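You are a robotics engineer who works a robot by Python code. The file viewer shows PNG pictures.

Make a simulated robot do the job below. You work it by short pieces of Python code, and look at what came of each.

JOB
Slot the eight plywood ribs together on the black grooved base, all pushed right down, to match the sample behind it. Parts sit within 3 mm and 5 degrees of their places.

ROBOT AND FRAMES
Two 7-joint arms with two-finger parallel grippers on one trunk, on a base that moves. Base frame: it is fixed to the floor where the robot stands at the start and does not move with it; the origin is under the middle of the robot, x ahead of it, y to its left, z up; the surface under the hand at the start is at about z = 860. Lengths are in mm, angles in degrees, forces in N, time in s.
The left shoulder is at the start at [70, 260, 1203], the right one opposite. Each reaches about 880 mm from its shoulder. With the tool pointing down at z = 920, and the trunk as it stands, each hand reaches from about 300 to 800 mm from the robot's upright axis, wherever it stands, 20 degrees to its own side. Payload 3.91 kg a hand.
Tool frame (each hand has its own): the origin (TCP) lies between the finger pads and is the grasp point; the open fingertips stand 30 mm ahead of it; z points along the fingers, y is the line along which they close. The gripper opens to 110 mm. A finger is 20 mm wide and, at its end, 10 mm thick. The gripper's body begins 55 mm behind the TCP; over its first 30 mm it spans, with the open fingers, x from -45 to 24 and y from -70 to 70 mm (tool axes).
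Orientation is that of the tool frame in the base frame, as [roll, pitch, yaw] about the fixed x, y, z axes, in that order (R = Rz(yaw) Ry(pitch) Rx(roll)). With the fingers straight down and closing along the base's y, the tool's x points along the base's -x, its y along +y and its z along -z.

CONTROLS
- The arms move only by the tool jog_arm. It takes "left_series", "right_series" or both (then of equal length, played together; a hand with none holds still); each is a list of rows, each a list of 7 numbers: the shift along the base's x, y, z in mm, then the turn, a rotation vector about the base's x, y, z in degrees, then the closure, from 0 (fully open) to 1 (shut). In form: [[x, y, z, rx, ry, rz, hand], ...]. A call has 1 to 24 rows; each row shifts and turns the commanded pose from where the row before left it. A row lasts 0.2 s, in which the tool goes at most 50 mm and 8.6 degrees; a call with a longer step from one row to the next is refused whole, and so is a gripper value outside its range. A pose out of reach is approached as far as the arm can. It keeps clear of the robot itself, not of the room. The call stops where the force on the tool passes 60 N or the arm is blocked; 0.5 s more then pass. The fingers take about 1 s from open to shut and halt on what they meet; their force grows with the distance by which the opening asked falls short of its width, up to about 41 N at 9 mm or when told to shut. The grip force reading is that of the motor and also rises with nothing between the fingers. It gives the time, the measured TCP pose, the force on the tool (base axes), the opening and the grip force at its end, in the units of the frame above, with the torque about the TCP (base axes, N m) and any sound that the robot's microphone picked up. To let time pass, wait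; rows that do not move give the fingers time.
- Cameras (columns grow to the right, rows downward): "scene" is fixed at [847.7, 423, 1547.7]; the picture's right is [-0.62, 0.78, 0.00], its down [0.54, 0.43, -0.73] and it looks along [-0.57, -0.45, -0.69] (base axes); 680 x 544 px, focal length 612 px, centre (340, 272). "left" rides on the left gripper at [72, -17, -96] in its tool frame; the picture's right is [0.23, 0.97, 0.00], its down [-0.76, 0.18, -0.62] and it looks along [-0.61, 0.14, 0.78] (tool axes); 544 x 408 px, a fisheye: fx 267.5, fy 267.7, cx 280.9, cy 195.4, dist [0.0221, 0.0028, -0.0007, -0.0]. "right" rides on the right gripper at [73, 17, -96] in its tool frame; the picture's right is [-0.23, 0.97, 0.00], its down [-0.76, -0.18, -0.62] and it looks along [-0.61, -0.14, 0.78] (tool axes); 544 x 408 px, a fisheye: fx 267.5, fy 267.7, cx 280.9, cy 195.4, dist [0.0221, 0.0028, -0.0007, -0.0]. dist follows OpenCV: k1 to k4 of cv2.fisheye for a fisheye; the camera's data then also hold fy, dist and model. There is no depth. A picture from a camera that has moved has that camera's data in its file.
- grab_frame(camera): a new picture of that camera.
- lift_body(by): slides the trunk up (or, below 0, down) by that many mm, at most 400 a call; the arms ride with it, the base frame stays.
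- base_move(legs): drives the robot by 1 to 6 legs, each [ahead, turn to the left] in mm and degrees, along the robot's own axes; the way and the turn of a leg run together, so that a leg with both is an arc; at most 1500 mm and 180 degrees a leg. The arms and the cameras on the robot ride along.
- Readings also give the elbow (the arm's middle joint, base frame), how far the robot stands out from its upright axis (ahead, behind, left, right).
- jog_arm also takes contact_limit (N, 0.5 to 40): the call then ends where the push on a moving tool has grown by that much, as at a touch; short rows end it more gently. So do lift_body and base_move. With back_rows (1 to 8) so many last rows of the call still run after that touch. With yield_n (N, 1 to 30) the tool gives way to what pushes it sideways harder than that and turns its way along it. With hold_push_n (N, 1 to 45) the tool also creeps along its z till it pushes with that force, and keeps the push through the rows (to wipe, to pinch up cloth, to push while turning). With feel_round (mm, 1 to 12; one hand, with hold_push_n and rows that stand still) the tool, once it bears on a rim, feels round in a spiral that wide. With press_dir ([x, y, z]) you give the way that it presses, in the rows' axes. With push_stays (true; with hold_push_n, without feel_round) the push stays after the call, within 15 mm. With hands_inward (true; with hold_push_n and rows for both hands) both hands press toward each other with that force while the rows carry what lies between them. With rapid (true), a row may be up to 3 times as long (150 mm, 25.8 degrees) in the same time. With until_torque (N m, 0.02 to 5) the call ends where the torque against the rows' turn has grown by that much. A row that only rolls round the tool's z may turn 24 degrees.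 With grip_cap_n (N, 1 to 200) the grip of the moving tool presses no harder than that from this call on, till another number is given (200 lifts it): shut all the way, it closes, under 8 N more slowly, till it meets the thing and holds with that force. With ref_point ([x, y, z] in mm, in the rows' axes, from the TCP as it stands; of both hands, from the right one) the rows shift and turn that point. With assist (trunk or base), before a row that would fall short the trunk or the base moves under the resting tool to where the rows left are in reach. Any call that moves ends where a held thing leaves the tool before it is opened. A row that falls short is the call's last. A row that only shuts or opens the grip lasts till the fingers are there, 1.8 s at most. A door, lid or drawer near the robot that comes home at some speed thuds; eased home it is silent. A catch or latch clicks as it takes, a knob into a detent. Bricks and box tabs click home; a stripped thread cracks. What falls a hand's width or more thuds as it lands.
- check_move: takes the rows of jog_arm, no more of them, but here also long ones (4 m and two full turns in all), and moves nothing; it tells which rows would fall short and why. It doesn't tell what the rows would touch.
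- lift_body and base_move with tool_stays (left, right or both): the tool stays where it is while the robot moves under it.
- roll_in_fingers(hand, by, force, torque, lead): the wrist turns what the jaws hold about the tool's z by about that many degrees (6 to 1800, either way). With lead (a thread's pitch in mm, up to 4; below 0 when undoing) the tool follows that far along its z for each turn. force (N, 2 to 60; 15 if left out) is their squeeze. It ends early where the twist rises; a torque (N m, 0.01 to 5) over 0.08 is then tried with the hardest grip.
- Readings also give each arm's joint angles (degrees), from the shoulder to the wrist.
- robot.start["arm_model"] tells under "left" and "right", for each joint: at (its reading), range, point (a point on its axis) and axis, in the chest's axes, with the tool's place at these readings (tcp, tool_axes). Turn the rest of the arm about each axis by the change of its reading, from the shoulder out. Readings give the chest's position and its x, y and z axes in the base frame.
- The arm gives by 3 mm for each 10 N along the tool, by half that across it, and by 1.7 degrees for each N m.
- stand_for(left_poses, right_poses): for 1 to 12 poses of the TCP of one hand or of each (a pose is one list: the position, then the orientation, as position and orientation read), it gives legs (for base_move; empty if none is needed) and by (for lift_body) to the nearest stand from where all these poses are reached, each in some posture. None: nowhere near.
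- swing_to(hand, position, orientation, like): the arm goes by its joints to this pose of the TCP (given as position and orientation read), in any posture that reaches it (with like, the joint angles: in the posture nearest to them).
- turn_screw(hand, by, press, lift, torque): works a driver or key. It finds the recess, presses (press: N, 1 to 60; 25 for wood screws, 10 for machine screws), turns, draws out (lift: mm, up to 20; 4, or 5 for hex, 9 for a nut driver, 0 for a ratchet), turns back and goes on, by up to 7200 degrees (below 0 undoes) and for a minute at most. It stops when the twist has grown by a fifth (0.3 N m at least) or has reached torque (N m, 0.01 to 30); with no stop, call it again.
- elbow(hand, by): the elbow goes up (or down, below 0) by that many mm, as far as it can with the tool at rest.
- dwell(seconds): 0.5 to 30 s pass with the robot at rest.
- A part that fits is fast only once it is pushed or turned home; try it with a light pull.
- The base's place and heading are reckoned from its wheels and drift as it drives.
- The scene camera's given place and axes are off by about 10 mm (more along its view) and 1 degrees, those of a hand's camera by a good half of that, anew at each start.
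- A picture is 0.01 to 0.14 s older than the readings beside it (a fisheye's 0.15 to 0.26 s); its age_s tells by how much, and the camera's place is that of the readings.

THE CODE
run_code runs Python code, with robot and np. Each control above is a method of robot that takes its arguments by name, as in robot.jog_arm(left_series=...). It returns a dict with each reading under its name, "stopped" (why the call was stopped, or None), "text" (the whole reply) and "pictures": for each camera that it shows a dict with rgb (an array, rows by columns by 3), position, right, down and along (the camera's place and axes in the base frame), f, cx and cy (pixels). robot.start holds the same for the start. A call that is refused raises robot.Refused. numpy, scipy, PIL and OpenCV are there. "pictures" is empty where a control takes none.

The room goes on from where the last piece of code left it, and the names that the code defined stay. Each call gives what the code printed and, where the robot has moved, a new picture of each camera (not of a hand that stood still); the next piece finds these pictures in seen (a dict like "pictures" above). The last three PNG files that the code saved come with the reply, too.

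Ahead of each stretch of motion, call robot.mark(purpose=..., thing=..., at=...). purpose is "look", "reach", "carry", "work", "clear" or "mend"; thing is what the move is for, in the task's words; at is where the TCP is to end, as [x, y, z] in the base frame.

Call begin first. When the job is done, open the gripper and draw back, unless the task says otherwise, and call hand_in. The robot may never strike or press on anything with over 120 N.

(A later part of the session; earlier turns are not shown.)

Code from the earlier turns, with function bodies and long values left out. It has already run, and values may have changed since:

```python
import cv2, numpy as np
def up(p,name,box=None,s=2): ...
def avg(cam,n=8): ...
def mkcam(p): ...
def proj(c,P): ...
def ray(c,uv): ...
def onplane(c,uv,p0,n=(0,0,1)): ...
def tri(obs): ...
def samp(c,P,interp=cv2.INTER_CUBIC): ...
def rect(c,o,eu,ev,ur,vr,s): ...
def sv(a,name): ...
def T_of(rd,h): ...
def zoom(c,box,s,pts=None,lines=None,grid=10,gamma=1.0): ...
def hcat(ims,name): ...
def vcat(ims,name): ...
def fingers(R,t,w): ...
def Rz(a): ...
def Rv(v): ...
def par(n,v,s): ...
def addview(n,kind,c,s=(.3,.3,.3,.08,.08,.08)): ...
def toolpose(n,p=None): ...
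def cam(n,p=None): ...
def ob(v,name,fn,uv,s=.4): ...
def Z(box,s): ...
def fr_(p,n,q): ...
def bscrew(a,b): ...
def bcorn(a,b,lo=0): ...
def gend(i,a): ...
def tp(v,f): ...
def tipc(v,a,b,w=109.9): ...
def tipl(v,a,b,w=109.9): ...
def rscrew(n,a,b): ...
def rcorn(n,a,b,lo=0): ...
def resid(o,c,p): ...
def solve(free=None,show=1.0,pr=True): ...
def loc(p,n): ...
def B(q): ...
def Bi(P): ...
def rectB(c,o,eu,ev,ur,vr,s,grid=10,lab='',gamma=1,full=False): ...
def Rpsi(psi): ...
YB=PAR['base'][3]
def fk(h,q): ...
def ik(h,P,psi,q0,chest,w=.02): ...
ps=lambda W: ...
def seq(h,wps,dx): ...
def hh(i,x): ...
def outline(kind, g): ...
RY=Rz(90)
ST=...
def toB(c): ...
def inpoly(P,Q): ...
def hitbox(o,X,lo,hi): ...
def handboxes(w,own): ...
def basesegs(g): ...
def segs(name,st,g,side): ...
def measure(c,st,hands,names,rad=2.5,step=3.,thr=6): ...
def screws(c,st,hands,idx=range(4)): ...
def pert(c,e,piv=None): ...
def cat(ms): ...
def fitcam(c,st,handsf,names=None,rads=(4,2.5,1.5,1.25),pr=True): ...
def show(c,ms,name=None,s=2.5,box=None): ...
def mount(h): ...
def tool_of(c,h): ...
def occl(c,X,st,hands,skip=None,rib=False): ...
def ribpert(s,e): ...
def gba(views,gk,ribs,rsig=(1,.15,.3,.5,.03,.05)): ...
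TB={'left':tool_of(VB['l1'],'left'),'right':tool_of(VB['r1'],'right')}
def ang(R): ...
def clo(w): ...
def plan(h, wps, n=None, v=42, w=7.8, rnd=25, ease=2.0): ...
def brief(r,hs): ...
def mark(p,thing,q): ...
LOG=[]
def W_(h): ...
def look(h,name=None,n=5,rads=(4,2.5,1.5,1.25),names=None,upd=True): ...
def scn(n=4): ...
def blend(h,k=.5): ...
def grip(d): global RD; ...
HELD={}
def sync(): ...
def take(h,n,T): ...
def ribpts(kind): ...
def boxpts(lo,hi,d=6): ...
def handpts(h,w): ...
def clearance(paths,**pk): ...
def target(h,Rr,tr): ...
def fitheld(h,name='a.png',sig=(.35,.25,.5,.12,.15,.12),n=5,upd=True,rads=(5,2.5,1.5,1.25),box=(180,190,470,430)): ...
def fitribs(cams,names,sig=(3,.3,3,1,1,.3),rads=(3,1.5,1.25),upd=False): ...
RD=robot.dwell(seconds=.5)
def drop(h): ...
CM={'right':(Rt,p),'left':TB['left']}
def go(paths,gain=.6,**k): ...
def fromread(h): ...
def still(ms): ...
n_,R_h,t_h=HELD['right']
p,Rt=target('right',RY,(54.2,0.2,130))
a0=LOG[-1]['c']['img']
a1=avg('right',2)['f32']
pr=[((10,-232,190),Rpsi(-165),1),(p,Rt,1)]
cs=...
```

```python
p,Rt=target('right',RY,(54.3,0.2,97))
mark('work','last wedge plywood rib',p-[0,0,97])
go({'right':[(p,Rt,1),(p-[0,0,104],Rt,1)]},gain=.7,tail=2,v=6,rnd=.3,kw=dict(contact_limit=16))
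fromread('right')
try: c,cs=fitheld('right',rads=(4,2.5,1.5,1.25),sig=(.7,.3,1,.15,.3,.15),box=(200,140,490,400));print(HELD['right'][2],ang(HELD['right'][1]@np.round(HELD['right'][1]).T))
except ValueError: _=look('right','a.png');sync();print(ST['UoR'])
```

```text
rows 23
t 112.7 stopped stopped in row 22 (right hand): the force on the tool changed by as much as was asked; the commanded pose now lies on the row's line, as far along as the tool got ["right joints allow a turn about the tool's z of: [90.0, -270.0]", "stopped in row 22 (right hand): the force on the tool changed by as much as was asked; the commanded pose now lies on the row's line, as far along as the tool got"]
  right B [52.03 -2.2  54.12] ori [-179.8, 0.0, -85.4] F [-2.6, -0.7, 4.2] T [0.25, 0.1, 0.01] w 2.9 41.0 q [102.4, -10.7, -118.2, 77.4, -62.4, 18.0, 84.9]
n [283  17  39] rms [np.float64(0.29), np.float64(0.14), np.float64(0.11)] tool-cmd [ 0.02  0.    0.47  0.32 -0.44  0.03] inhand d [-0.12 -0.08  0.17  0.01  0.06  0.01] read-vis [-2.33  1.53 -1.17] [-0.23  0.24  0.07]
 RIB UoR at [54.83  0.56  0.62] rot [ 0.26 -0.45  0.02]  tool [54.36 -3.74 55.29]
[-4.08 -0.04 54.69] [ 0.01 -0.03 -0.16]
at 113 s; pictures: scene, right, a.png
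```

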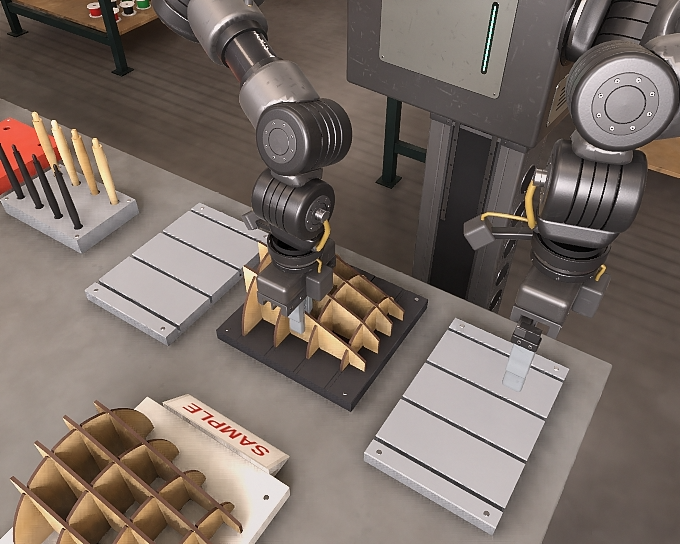

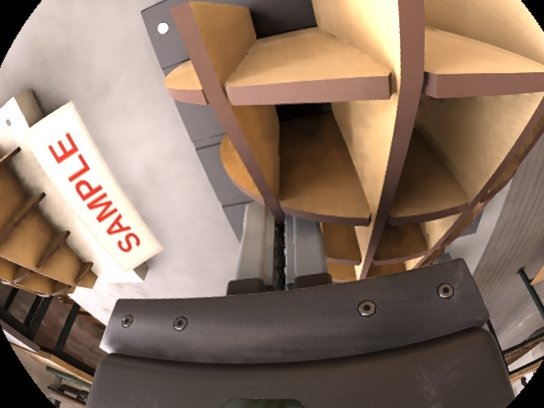

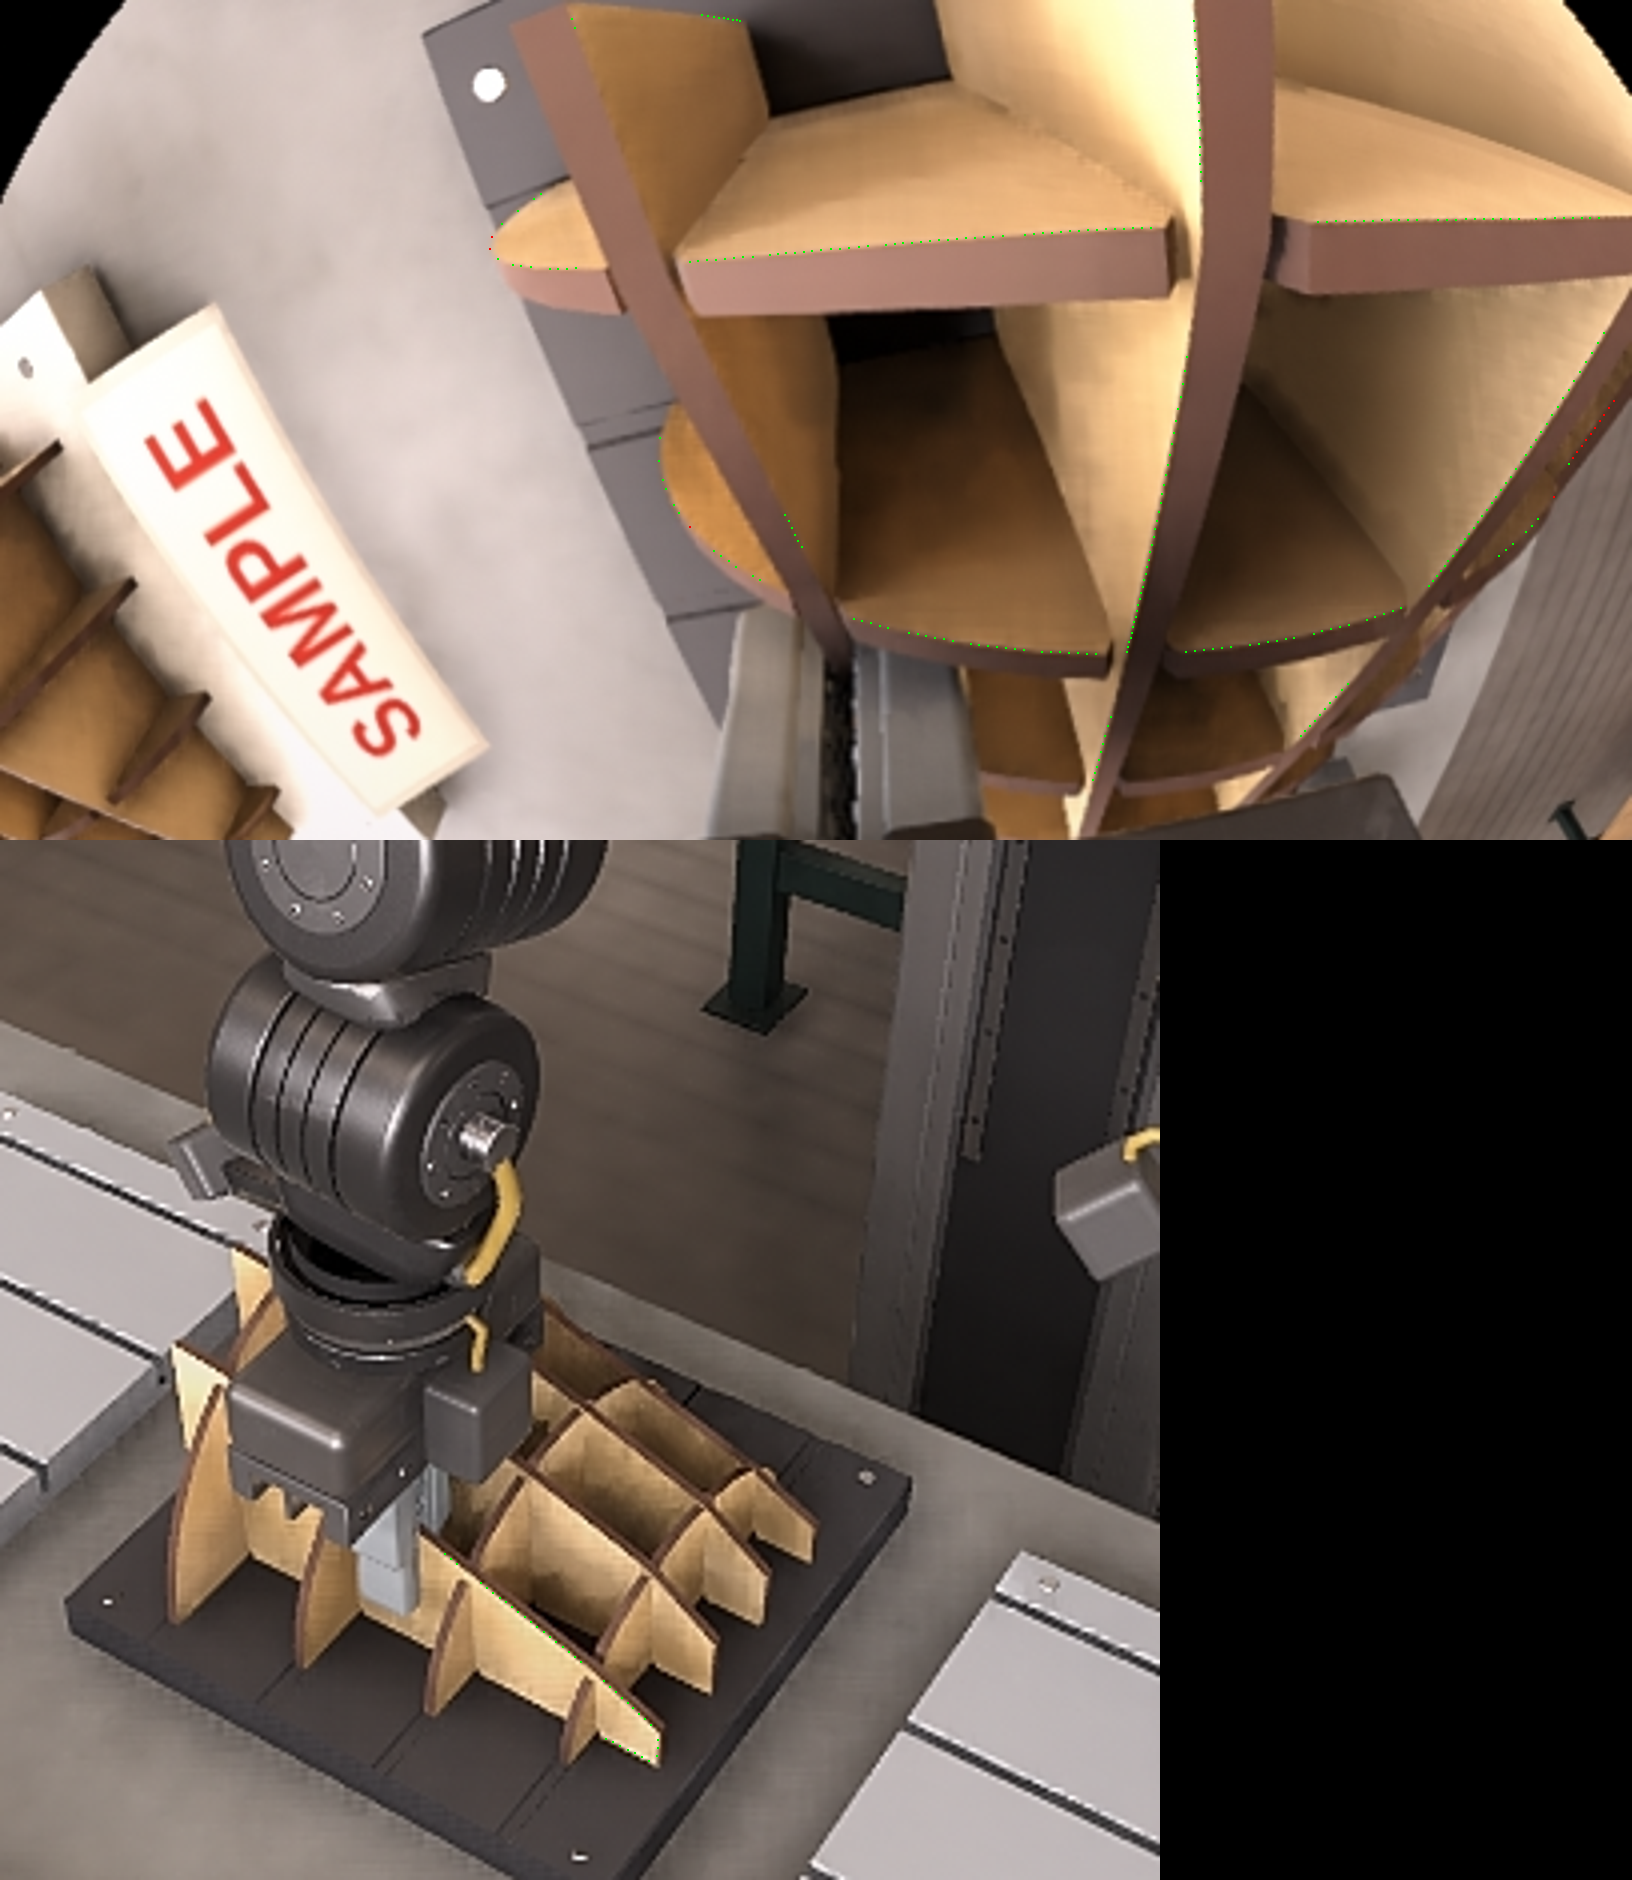

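```python
drop('right');CM['right']=(CM['right'][0],np.array([*CM['right'][1][:2],TB['right'][1][2]-1.5]))
mark('clear','last wedge plywood rib',(45,-230,200))
go({'right':[(CM['right'][1]+[0,0,125],Rpsi(90),clo(18)),((45,-230,200),Rpsi(90),0)]},gain=0,head={'right':clo(18)},tail=2,chk=(6,0),v=38)
for n,x in(('UoL',-54),('UiR',-18),('UiL',18),('UoR',54)): ST[n].update(R=RY.copy(),t=np.array([x+.3,.2,.5]))
TB['right']=(Rz(-YB)@T_of(RD,'right')[0],.5*TB['right'][1]+.5*(Bi(RD['right_position'])+[2.2,-.5,.7]))
c,ms=look('right',rads=(2.5,2,1.5,1.25));cs=scn(8)
m=fitribs([cs,c],list(ST),sig=(2,2,3,1,1,1),rads=(2,1.5,1.25))
show(cs,m[0],'a.png',6,(205,210,440,420));show(c,m[1],'b.png',3,(0,0,544,300))
keep=ST;ST={n:dict(s,t=s['t']+[370,0,0]) for n,s in keep.items()};print('sample');m2=fitribs([cs],list(ST),sig=(.3,.3,3,.2,.2,.2),rads=(2,1.5,1.25));ST=keep
show(cs,m2[0],'c.png',5,(0,380,300,544))
```

```text
clear L/R/hh
 [[99 99 99 99 99 99 99 99 99 99 99 99]
 [ 8  8 11 26 48 44 45 47 64 90 99 99]
 [99 99 99 99 99 99 99 99 99 99 99 99]]
rows 15
t 116.7 stopped None ["right joints allow a turn about the tool's z of: [100.0, -250.0]"]
  right B [  42.74 -227.6   200.72] ori [-179.8, 0.0, -85.3] F [0.1, -0.2, -0.3] T [-0.01, 0.01, 0.0] w 110.0 0.0 q [120.3, 22.1, -116.0, 101.3, -70.9, 24.3, 72.2]
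fit n 106 rms 0.21 dt [0.7  0.99 0.15] dr [-0.05  0.    0.03]
right vis [  45.62 -228.13  200.78] [-0.05 -0.2   0.06] | read-vis [-2.88  0.54 -0.05] [ 0.05 -0.   -0.03] | vis-cmd [0.65 0.92 0.06] [-0.05  0.    0.03]
A3 n [16] rms 0.11 at [-0.03 75.26 -0.75] rot [-0.32  0.01 -0.01]
UoR n [93, 21] rms 0.1 at [54.81  0.34  0.83] rot [-0.04 -0.48  0.18]
A1 n [23, 5] rms 0.15 at [  0.68 -24.09   0.32] rot [-0.43  0.02 -0.19]
UiR n [70, 38] rms 0.08 at [-17.69   0.28   0.51] rot [-0.02  0.09 -0.04]
UoL n [58, 30] rms 0.06 at [-53.84   0.33   0.65] rot [-0.03  0.06 -0.  ]
A2 n [19, 4] rms 0.08 at [ 0.46 25.45 -0.57] rot [-0.29  0.03 -0.02]
UiL n [75, 35] rms 0.11 at [17.99 -0.13  0.42] rot [ 0.02  0.09 -0.07]
A0 n [32, 32] rms 0.16 at [  0.18 -74.62  -1.02] rot [-0.24  0.1  -0.06]
sample
A3 n [11] rms 0.09 at [369.95  75.01   0.62] rot [-0.23  0.    0.02]
UoR n [43] rms 0.1 at [424.19   0.2    1.77] rot [-0.01 -0.08 -0.05]
A1 n [40] rms 0.15 at [370.35 -25.05   0.31] rot [-0.03  0.    0.02]
UiR n [84] rms 0.05 at [352.22   0.21   1.52] rot [-0.01 -0.06 -0.03]
UoL n [84] rms 0.1 at [316.22   0.22   1.65] rot [-0.01 -0.08 -0.01]
A2 n [30] rms 0.12 at [370.15  25.11   0.69] rot [-0.12  0.03 -0.  ]
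UiL n [69] rms 0.05 at [388.23   0.2    1.89] rot [-0.01 -0.06 -0.03]
A0 n [56] rms 0.13 at [370.24 -74.87   0.53] rot [-0.04 -0.01  0.01]
at 117 s; pictures: scene, right, a.png, b.png, c.png
```

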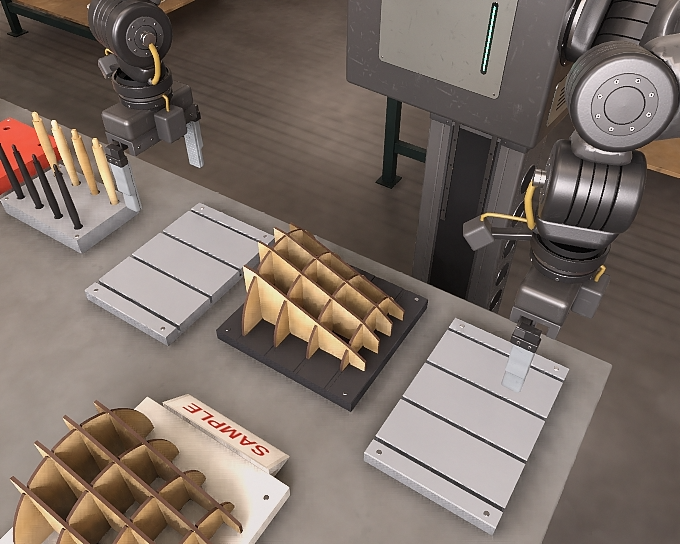

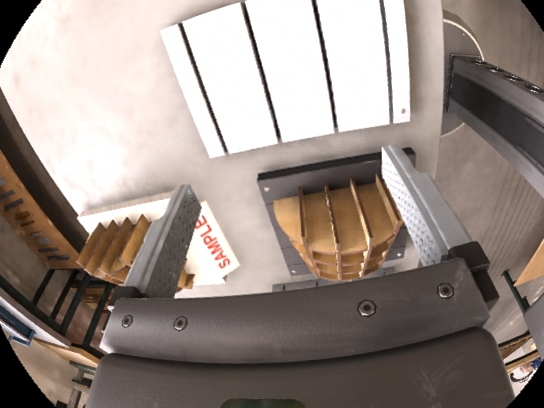

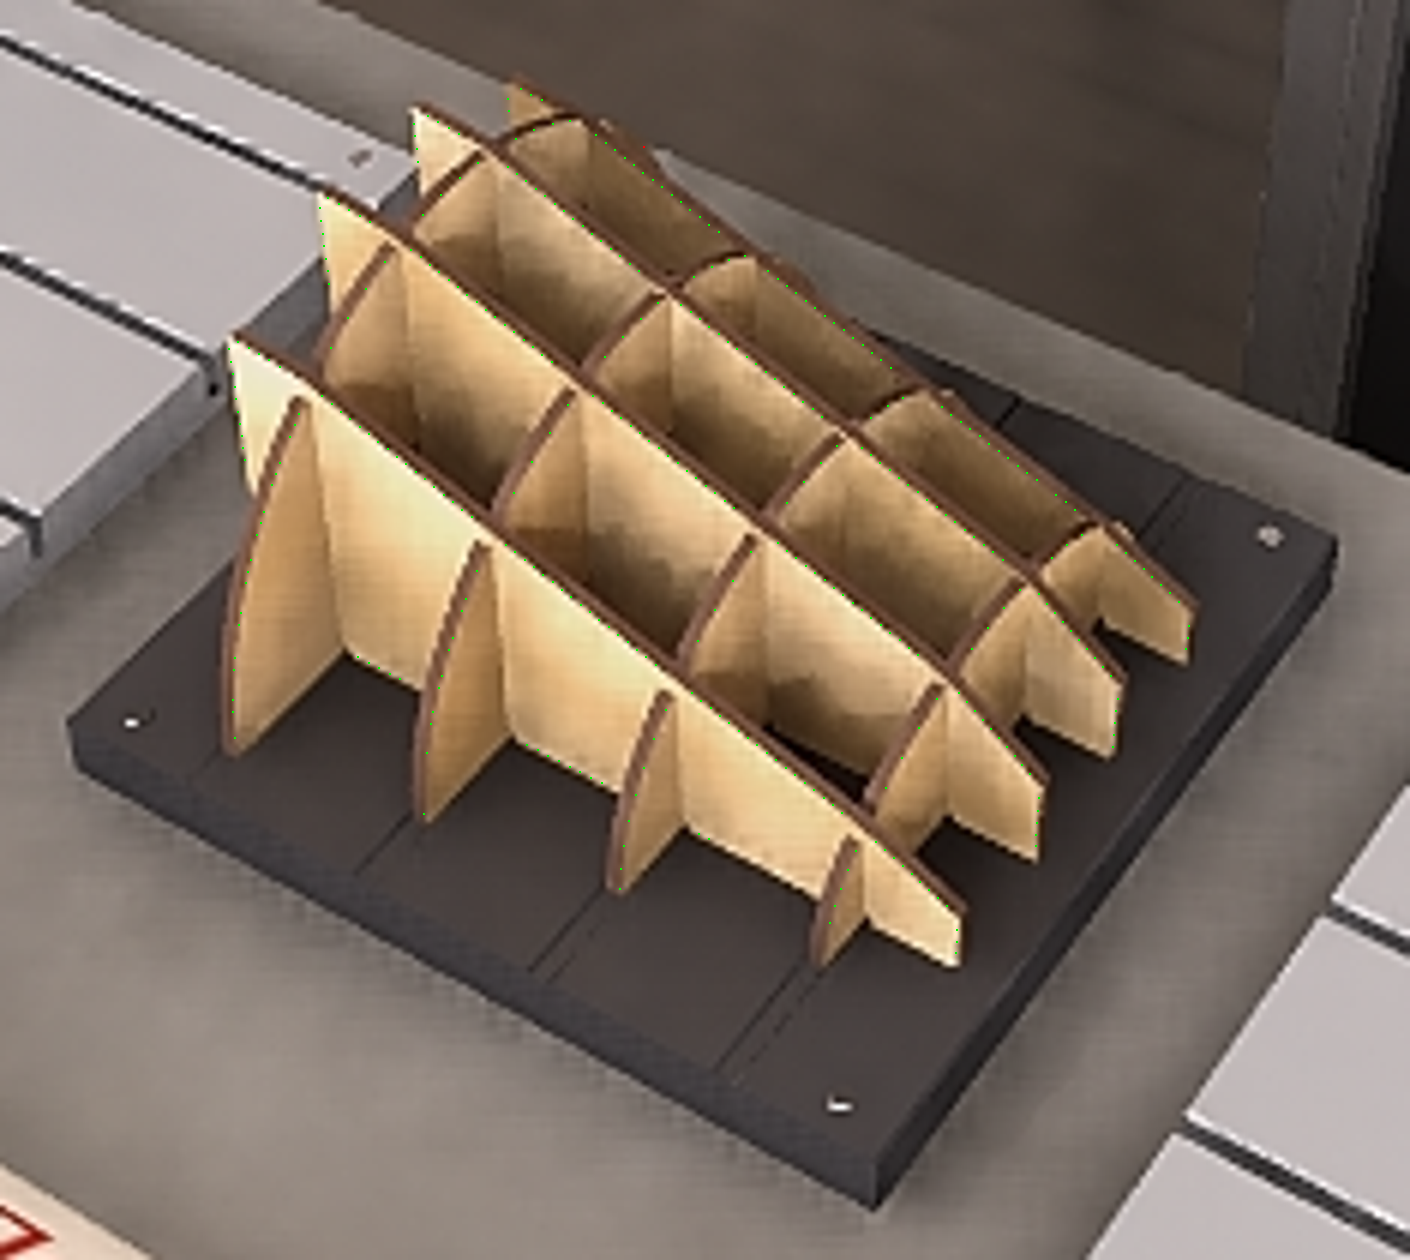

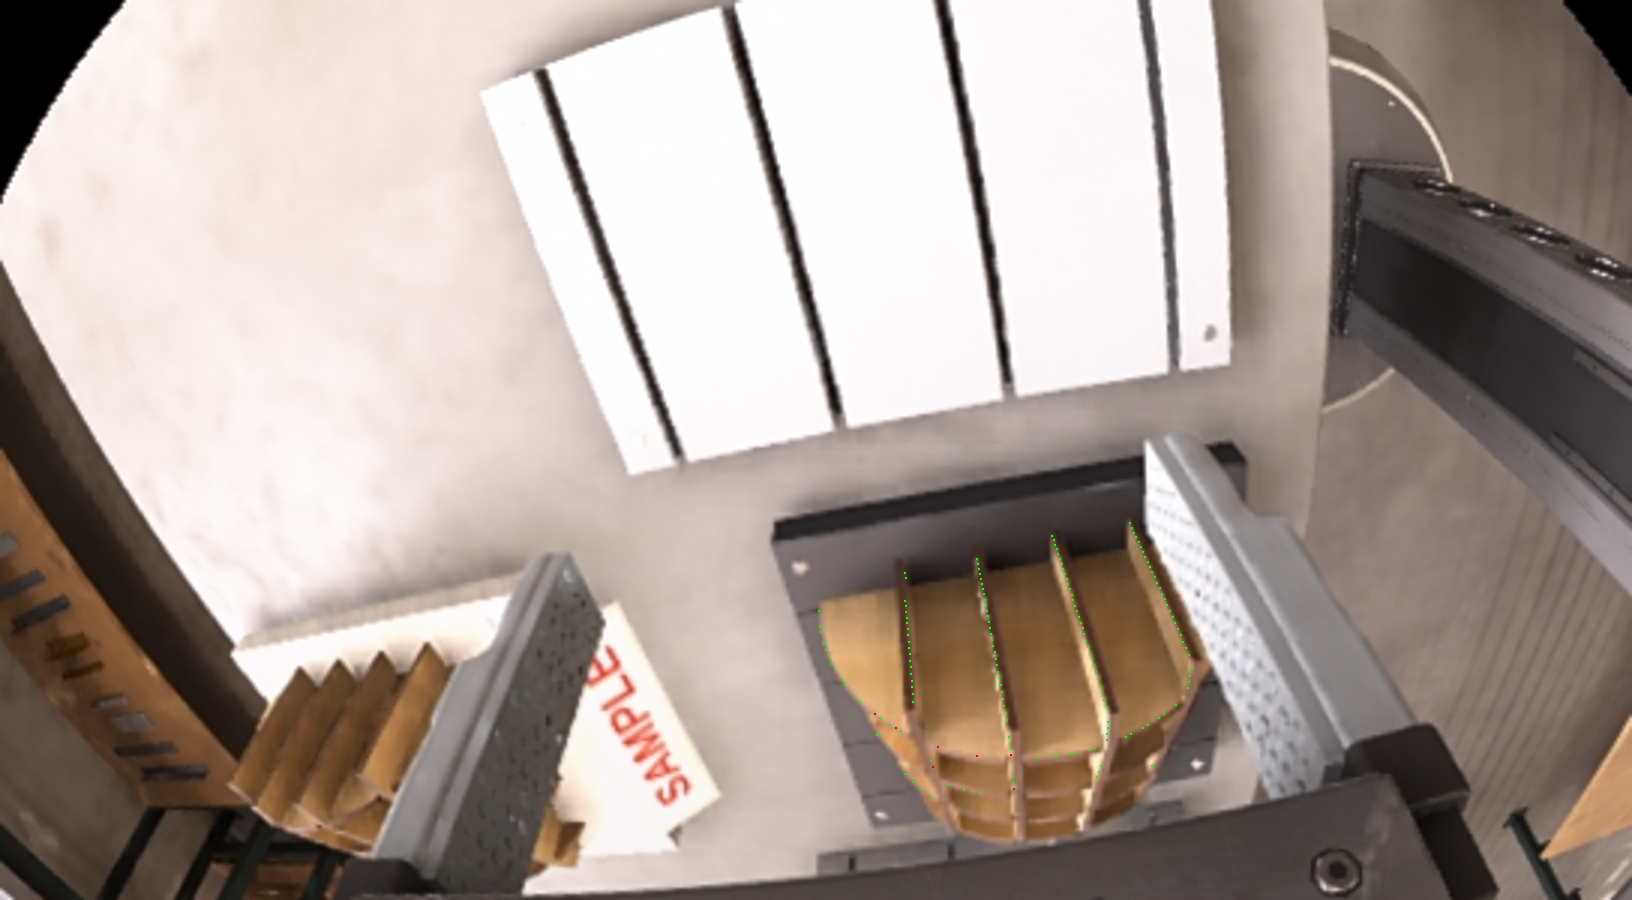

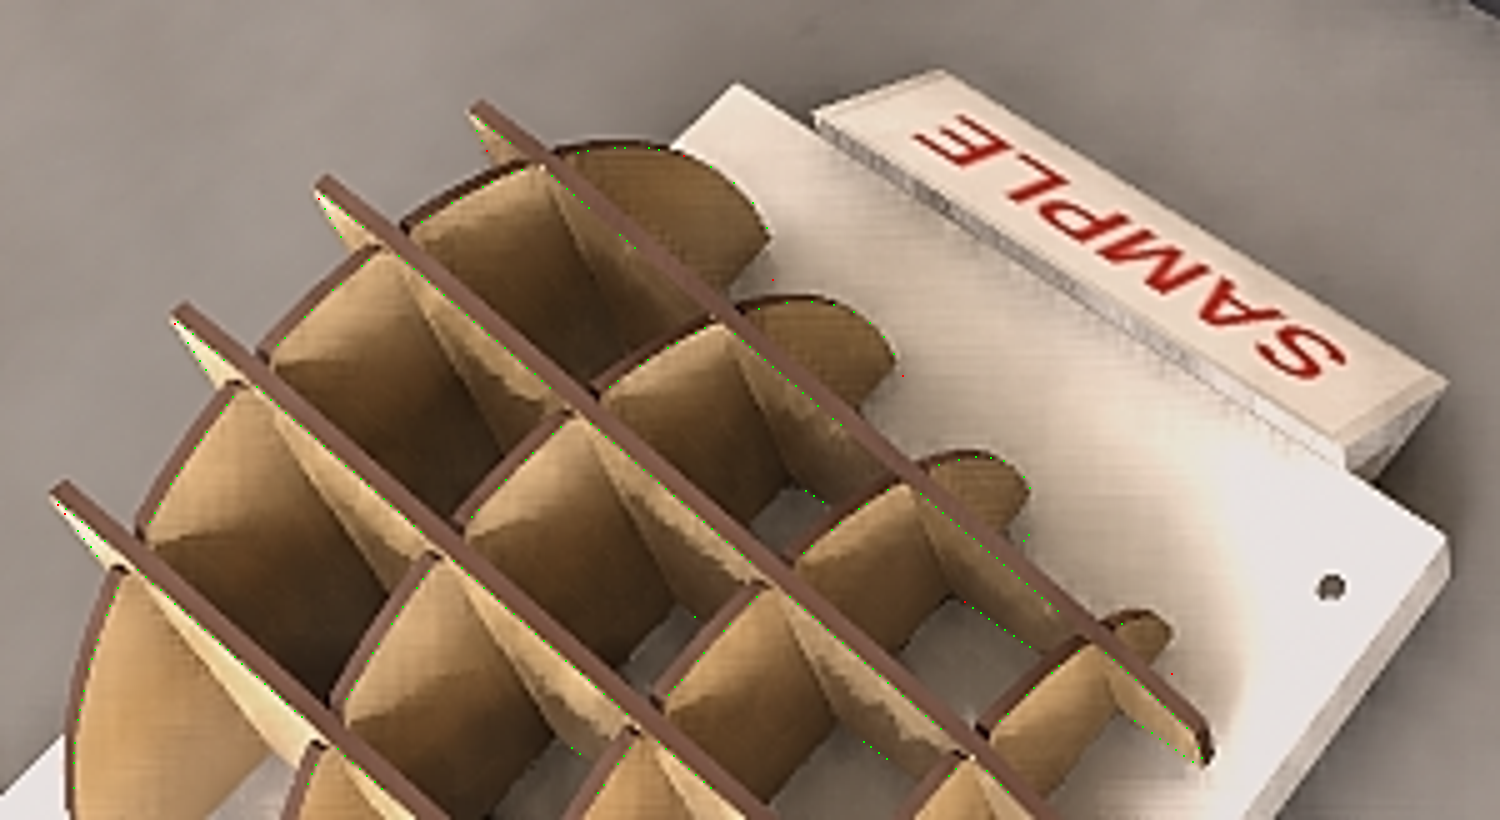

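Request:
hand_in()

```text
Handed in.
```

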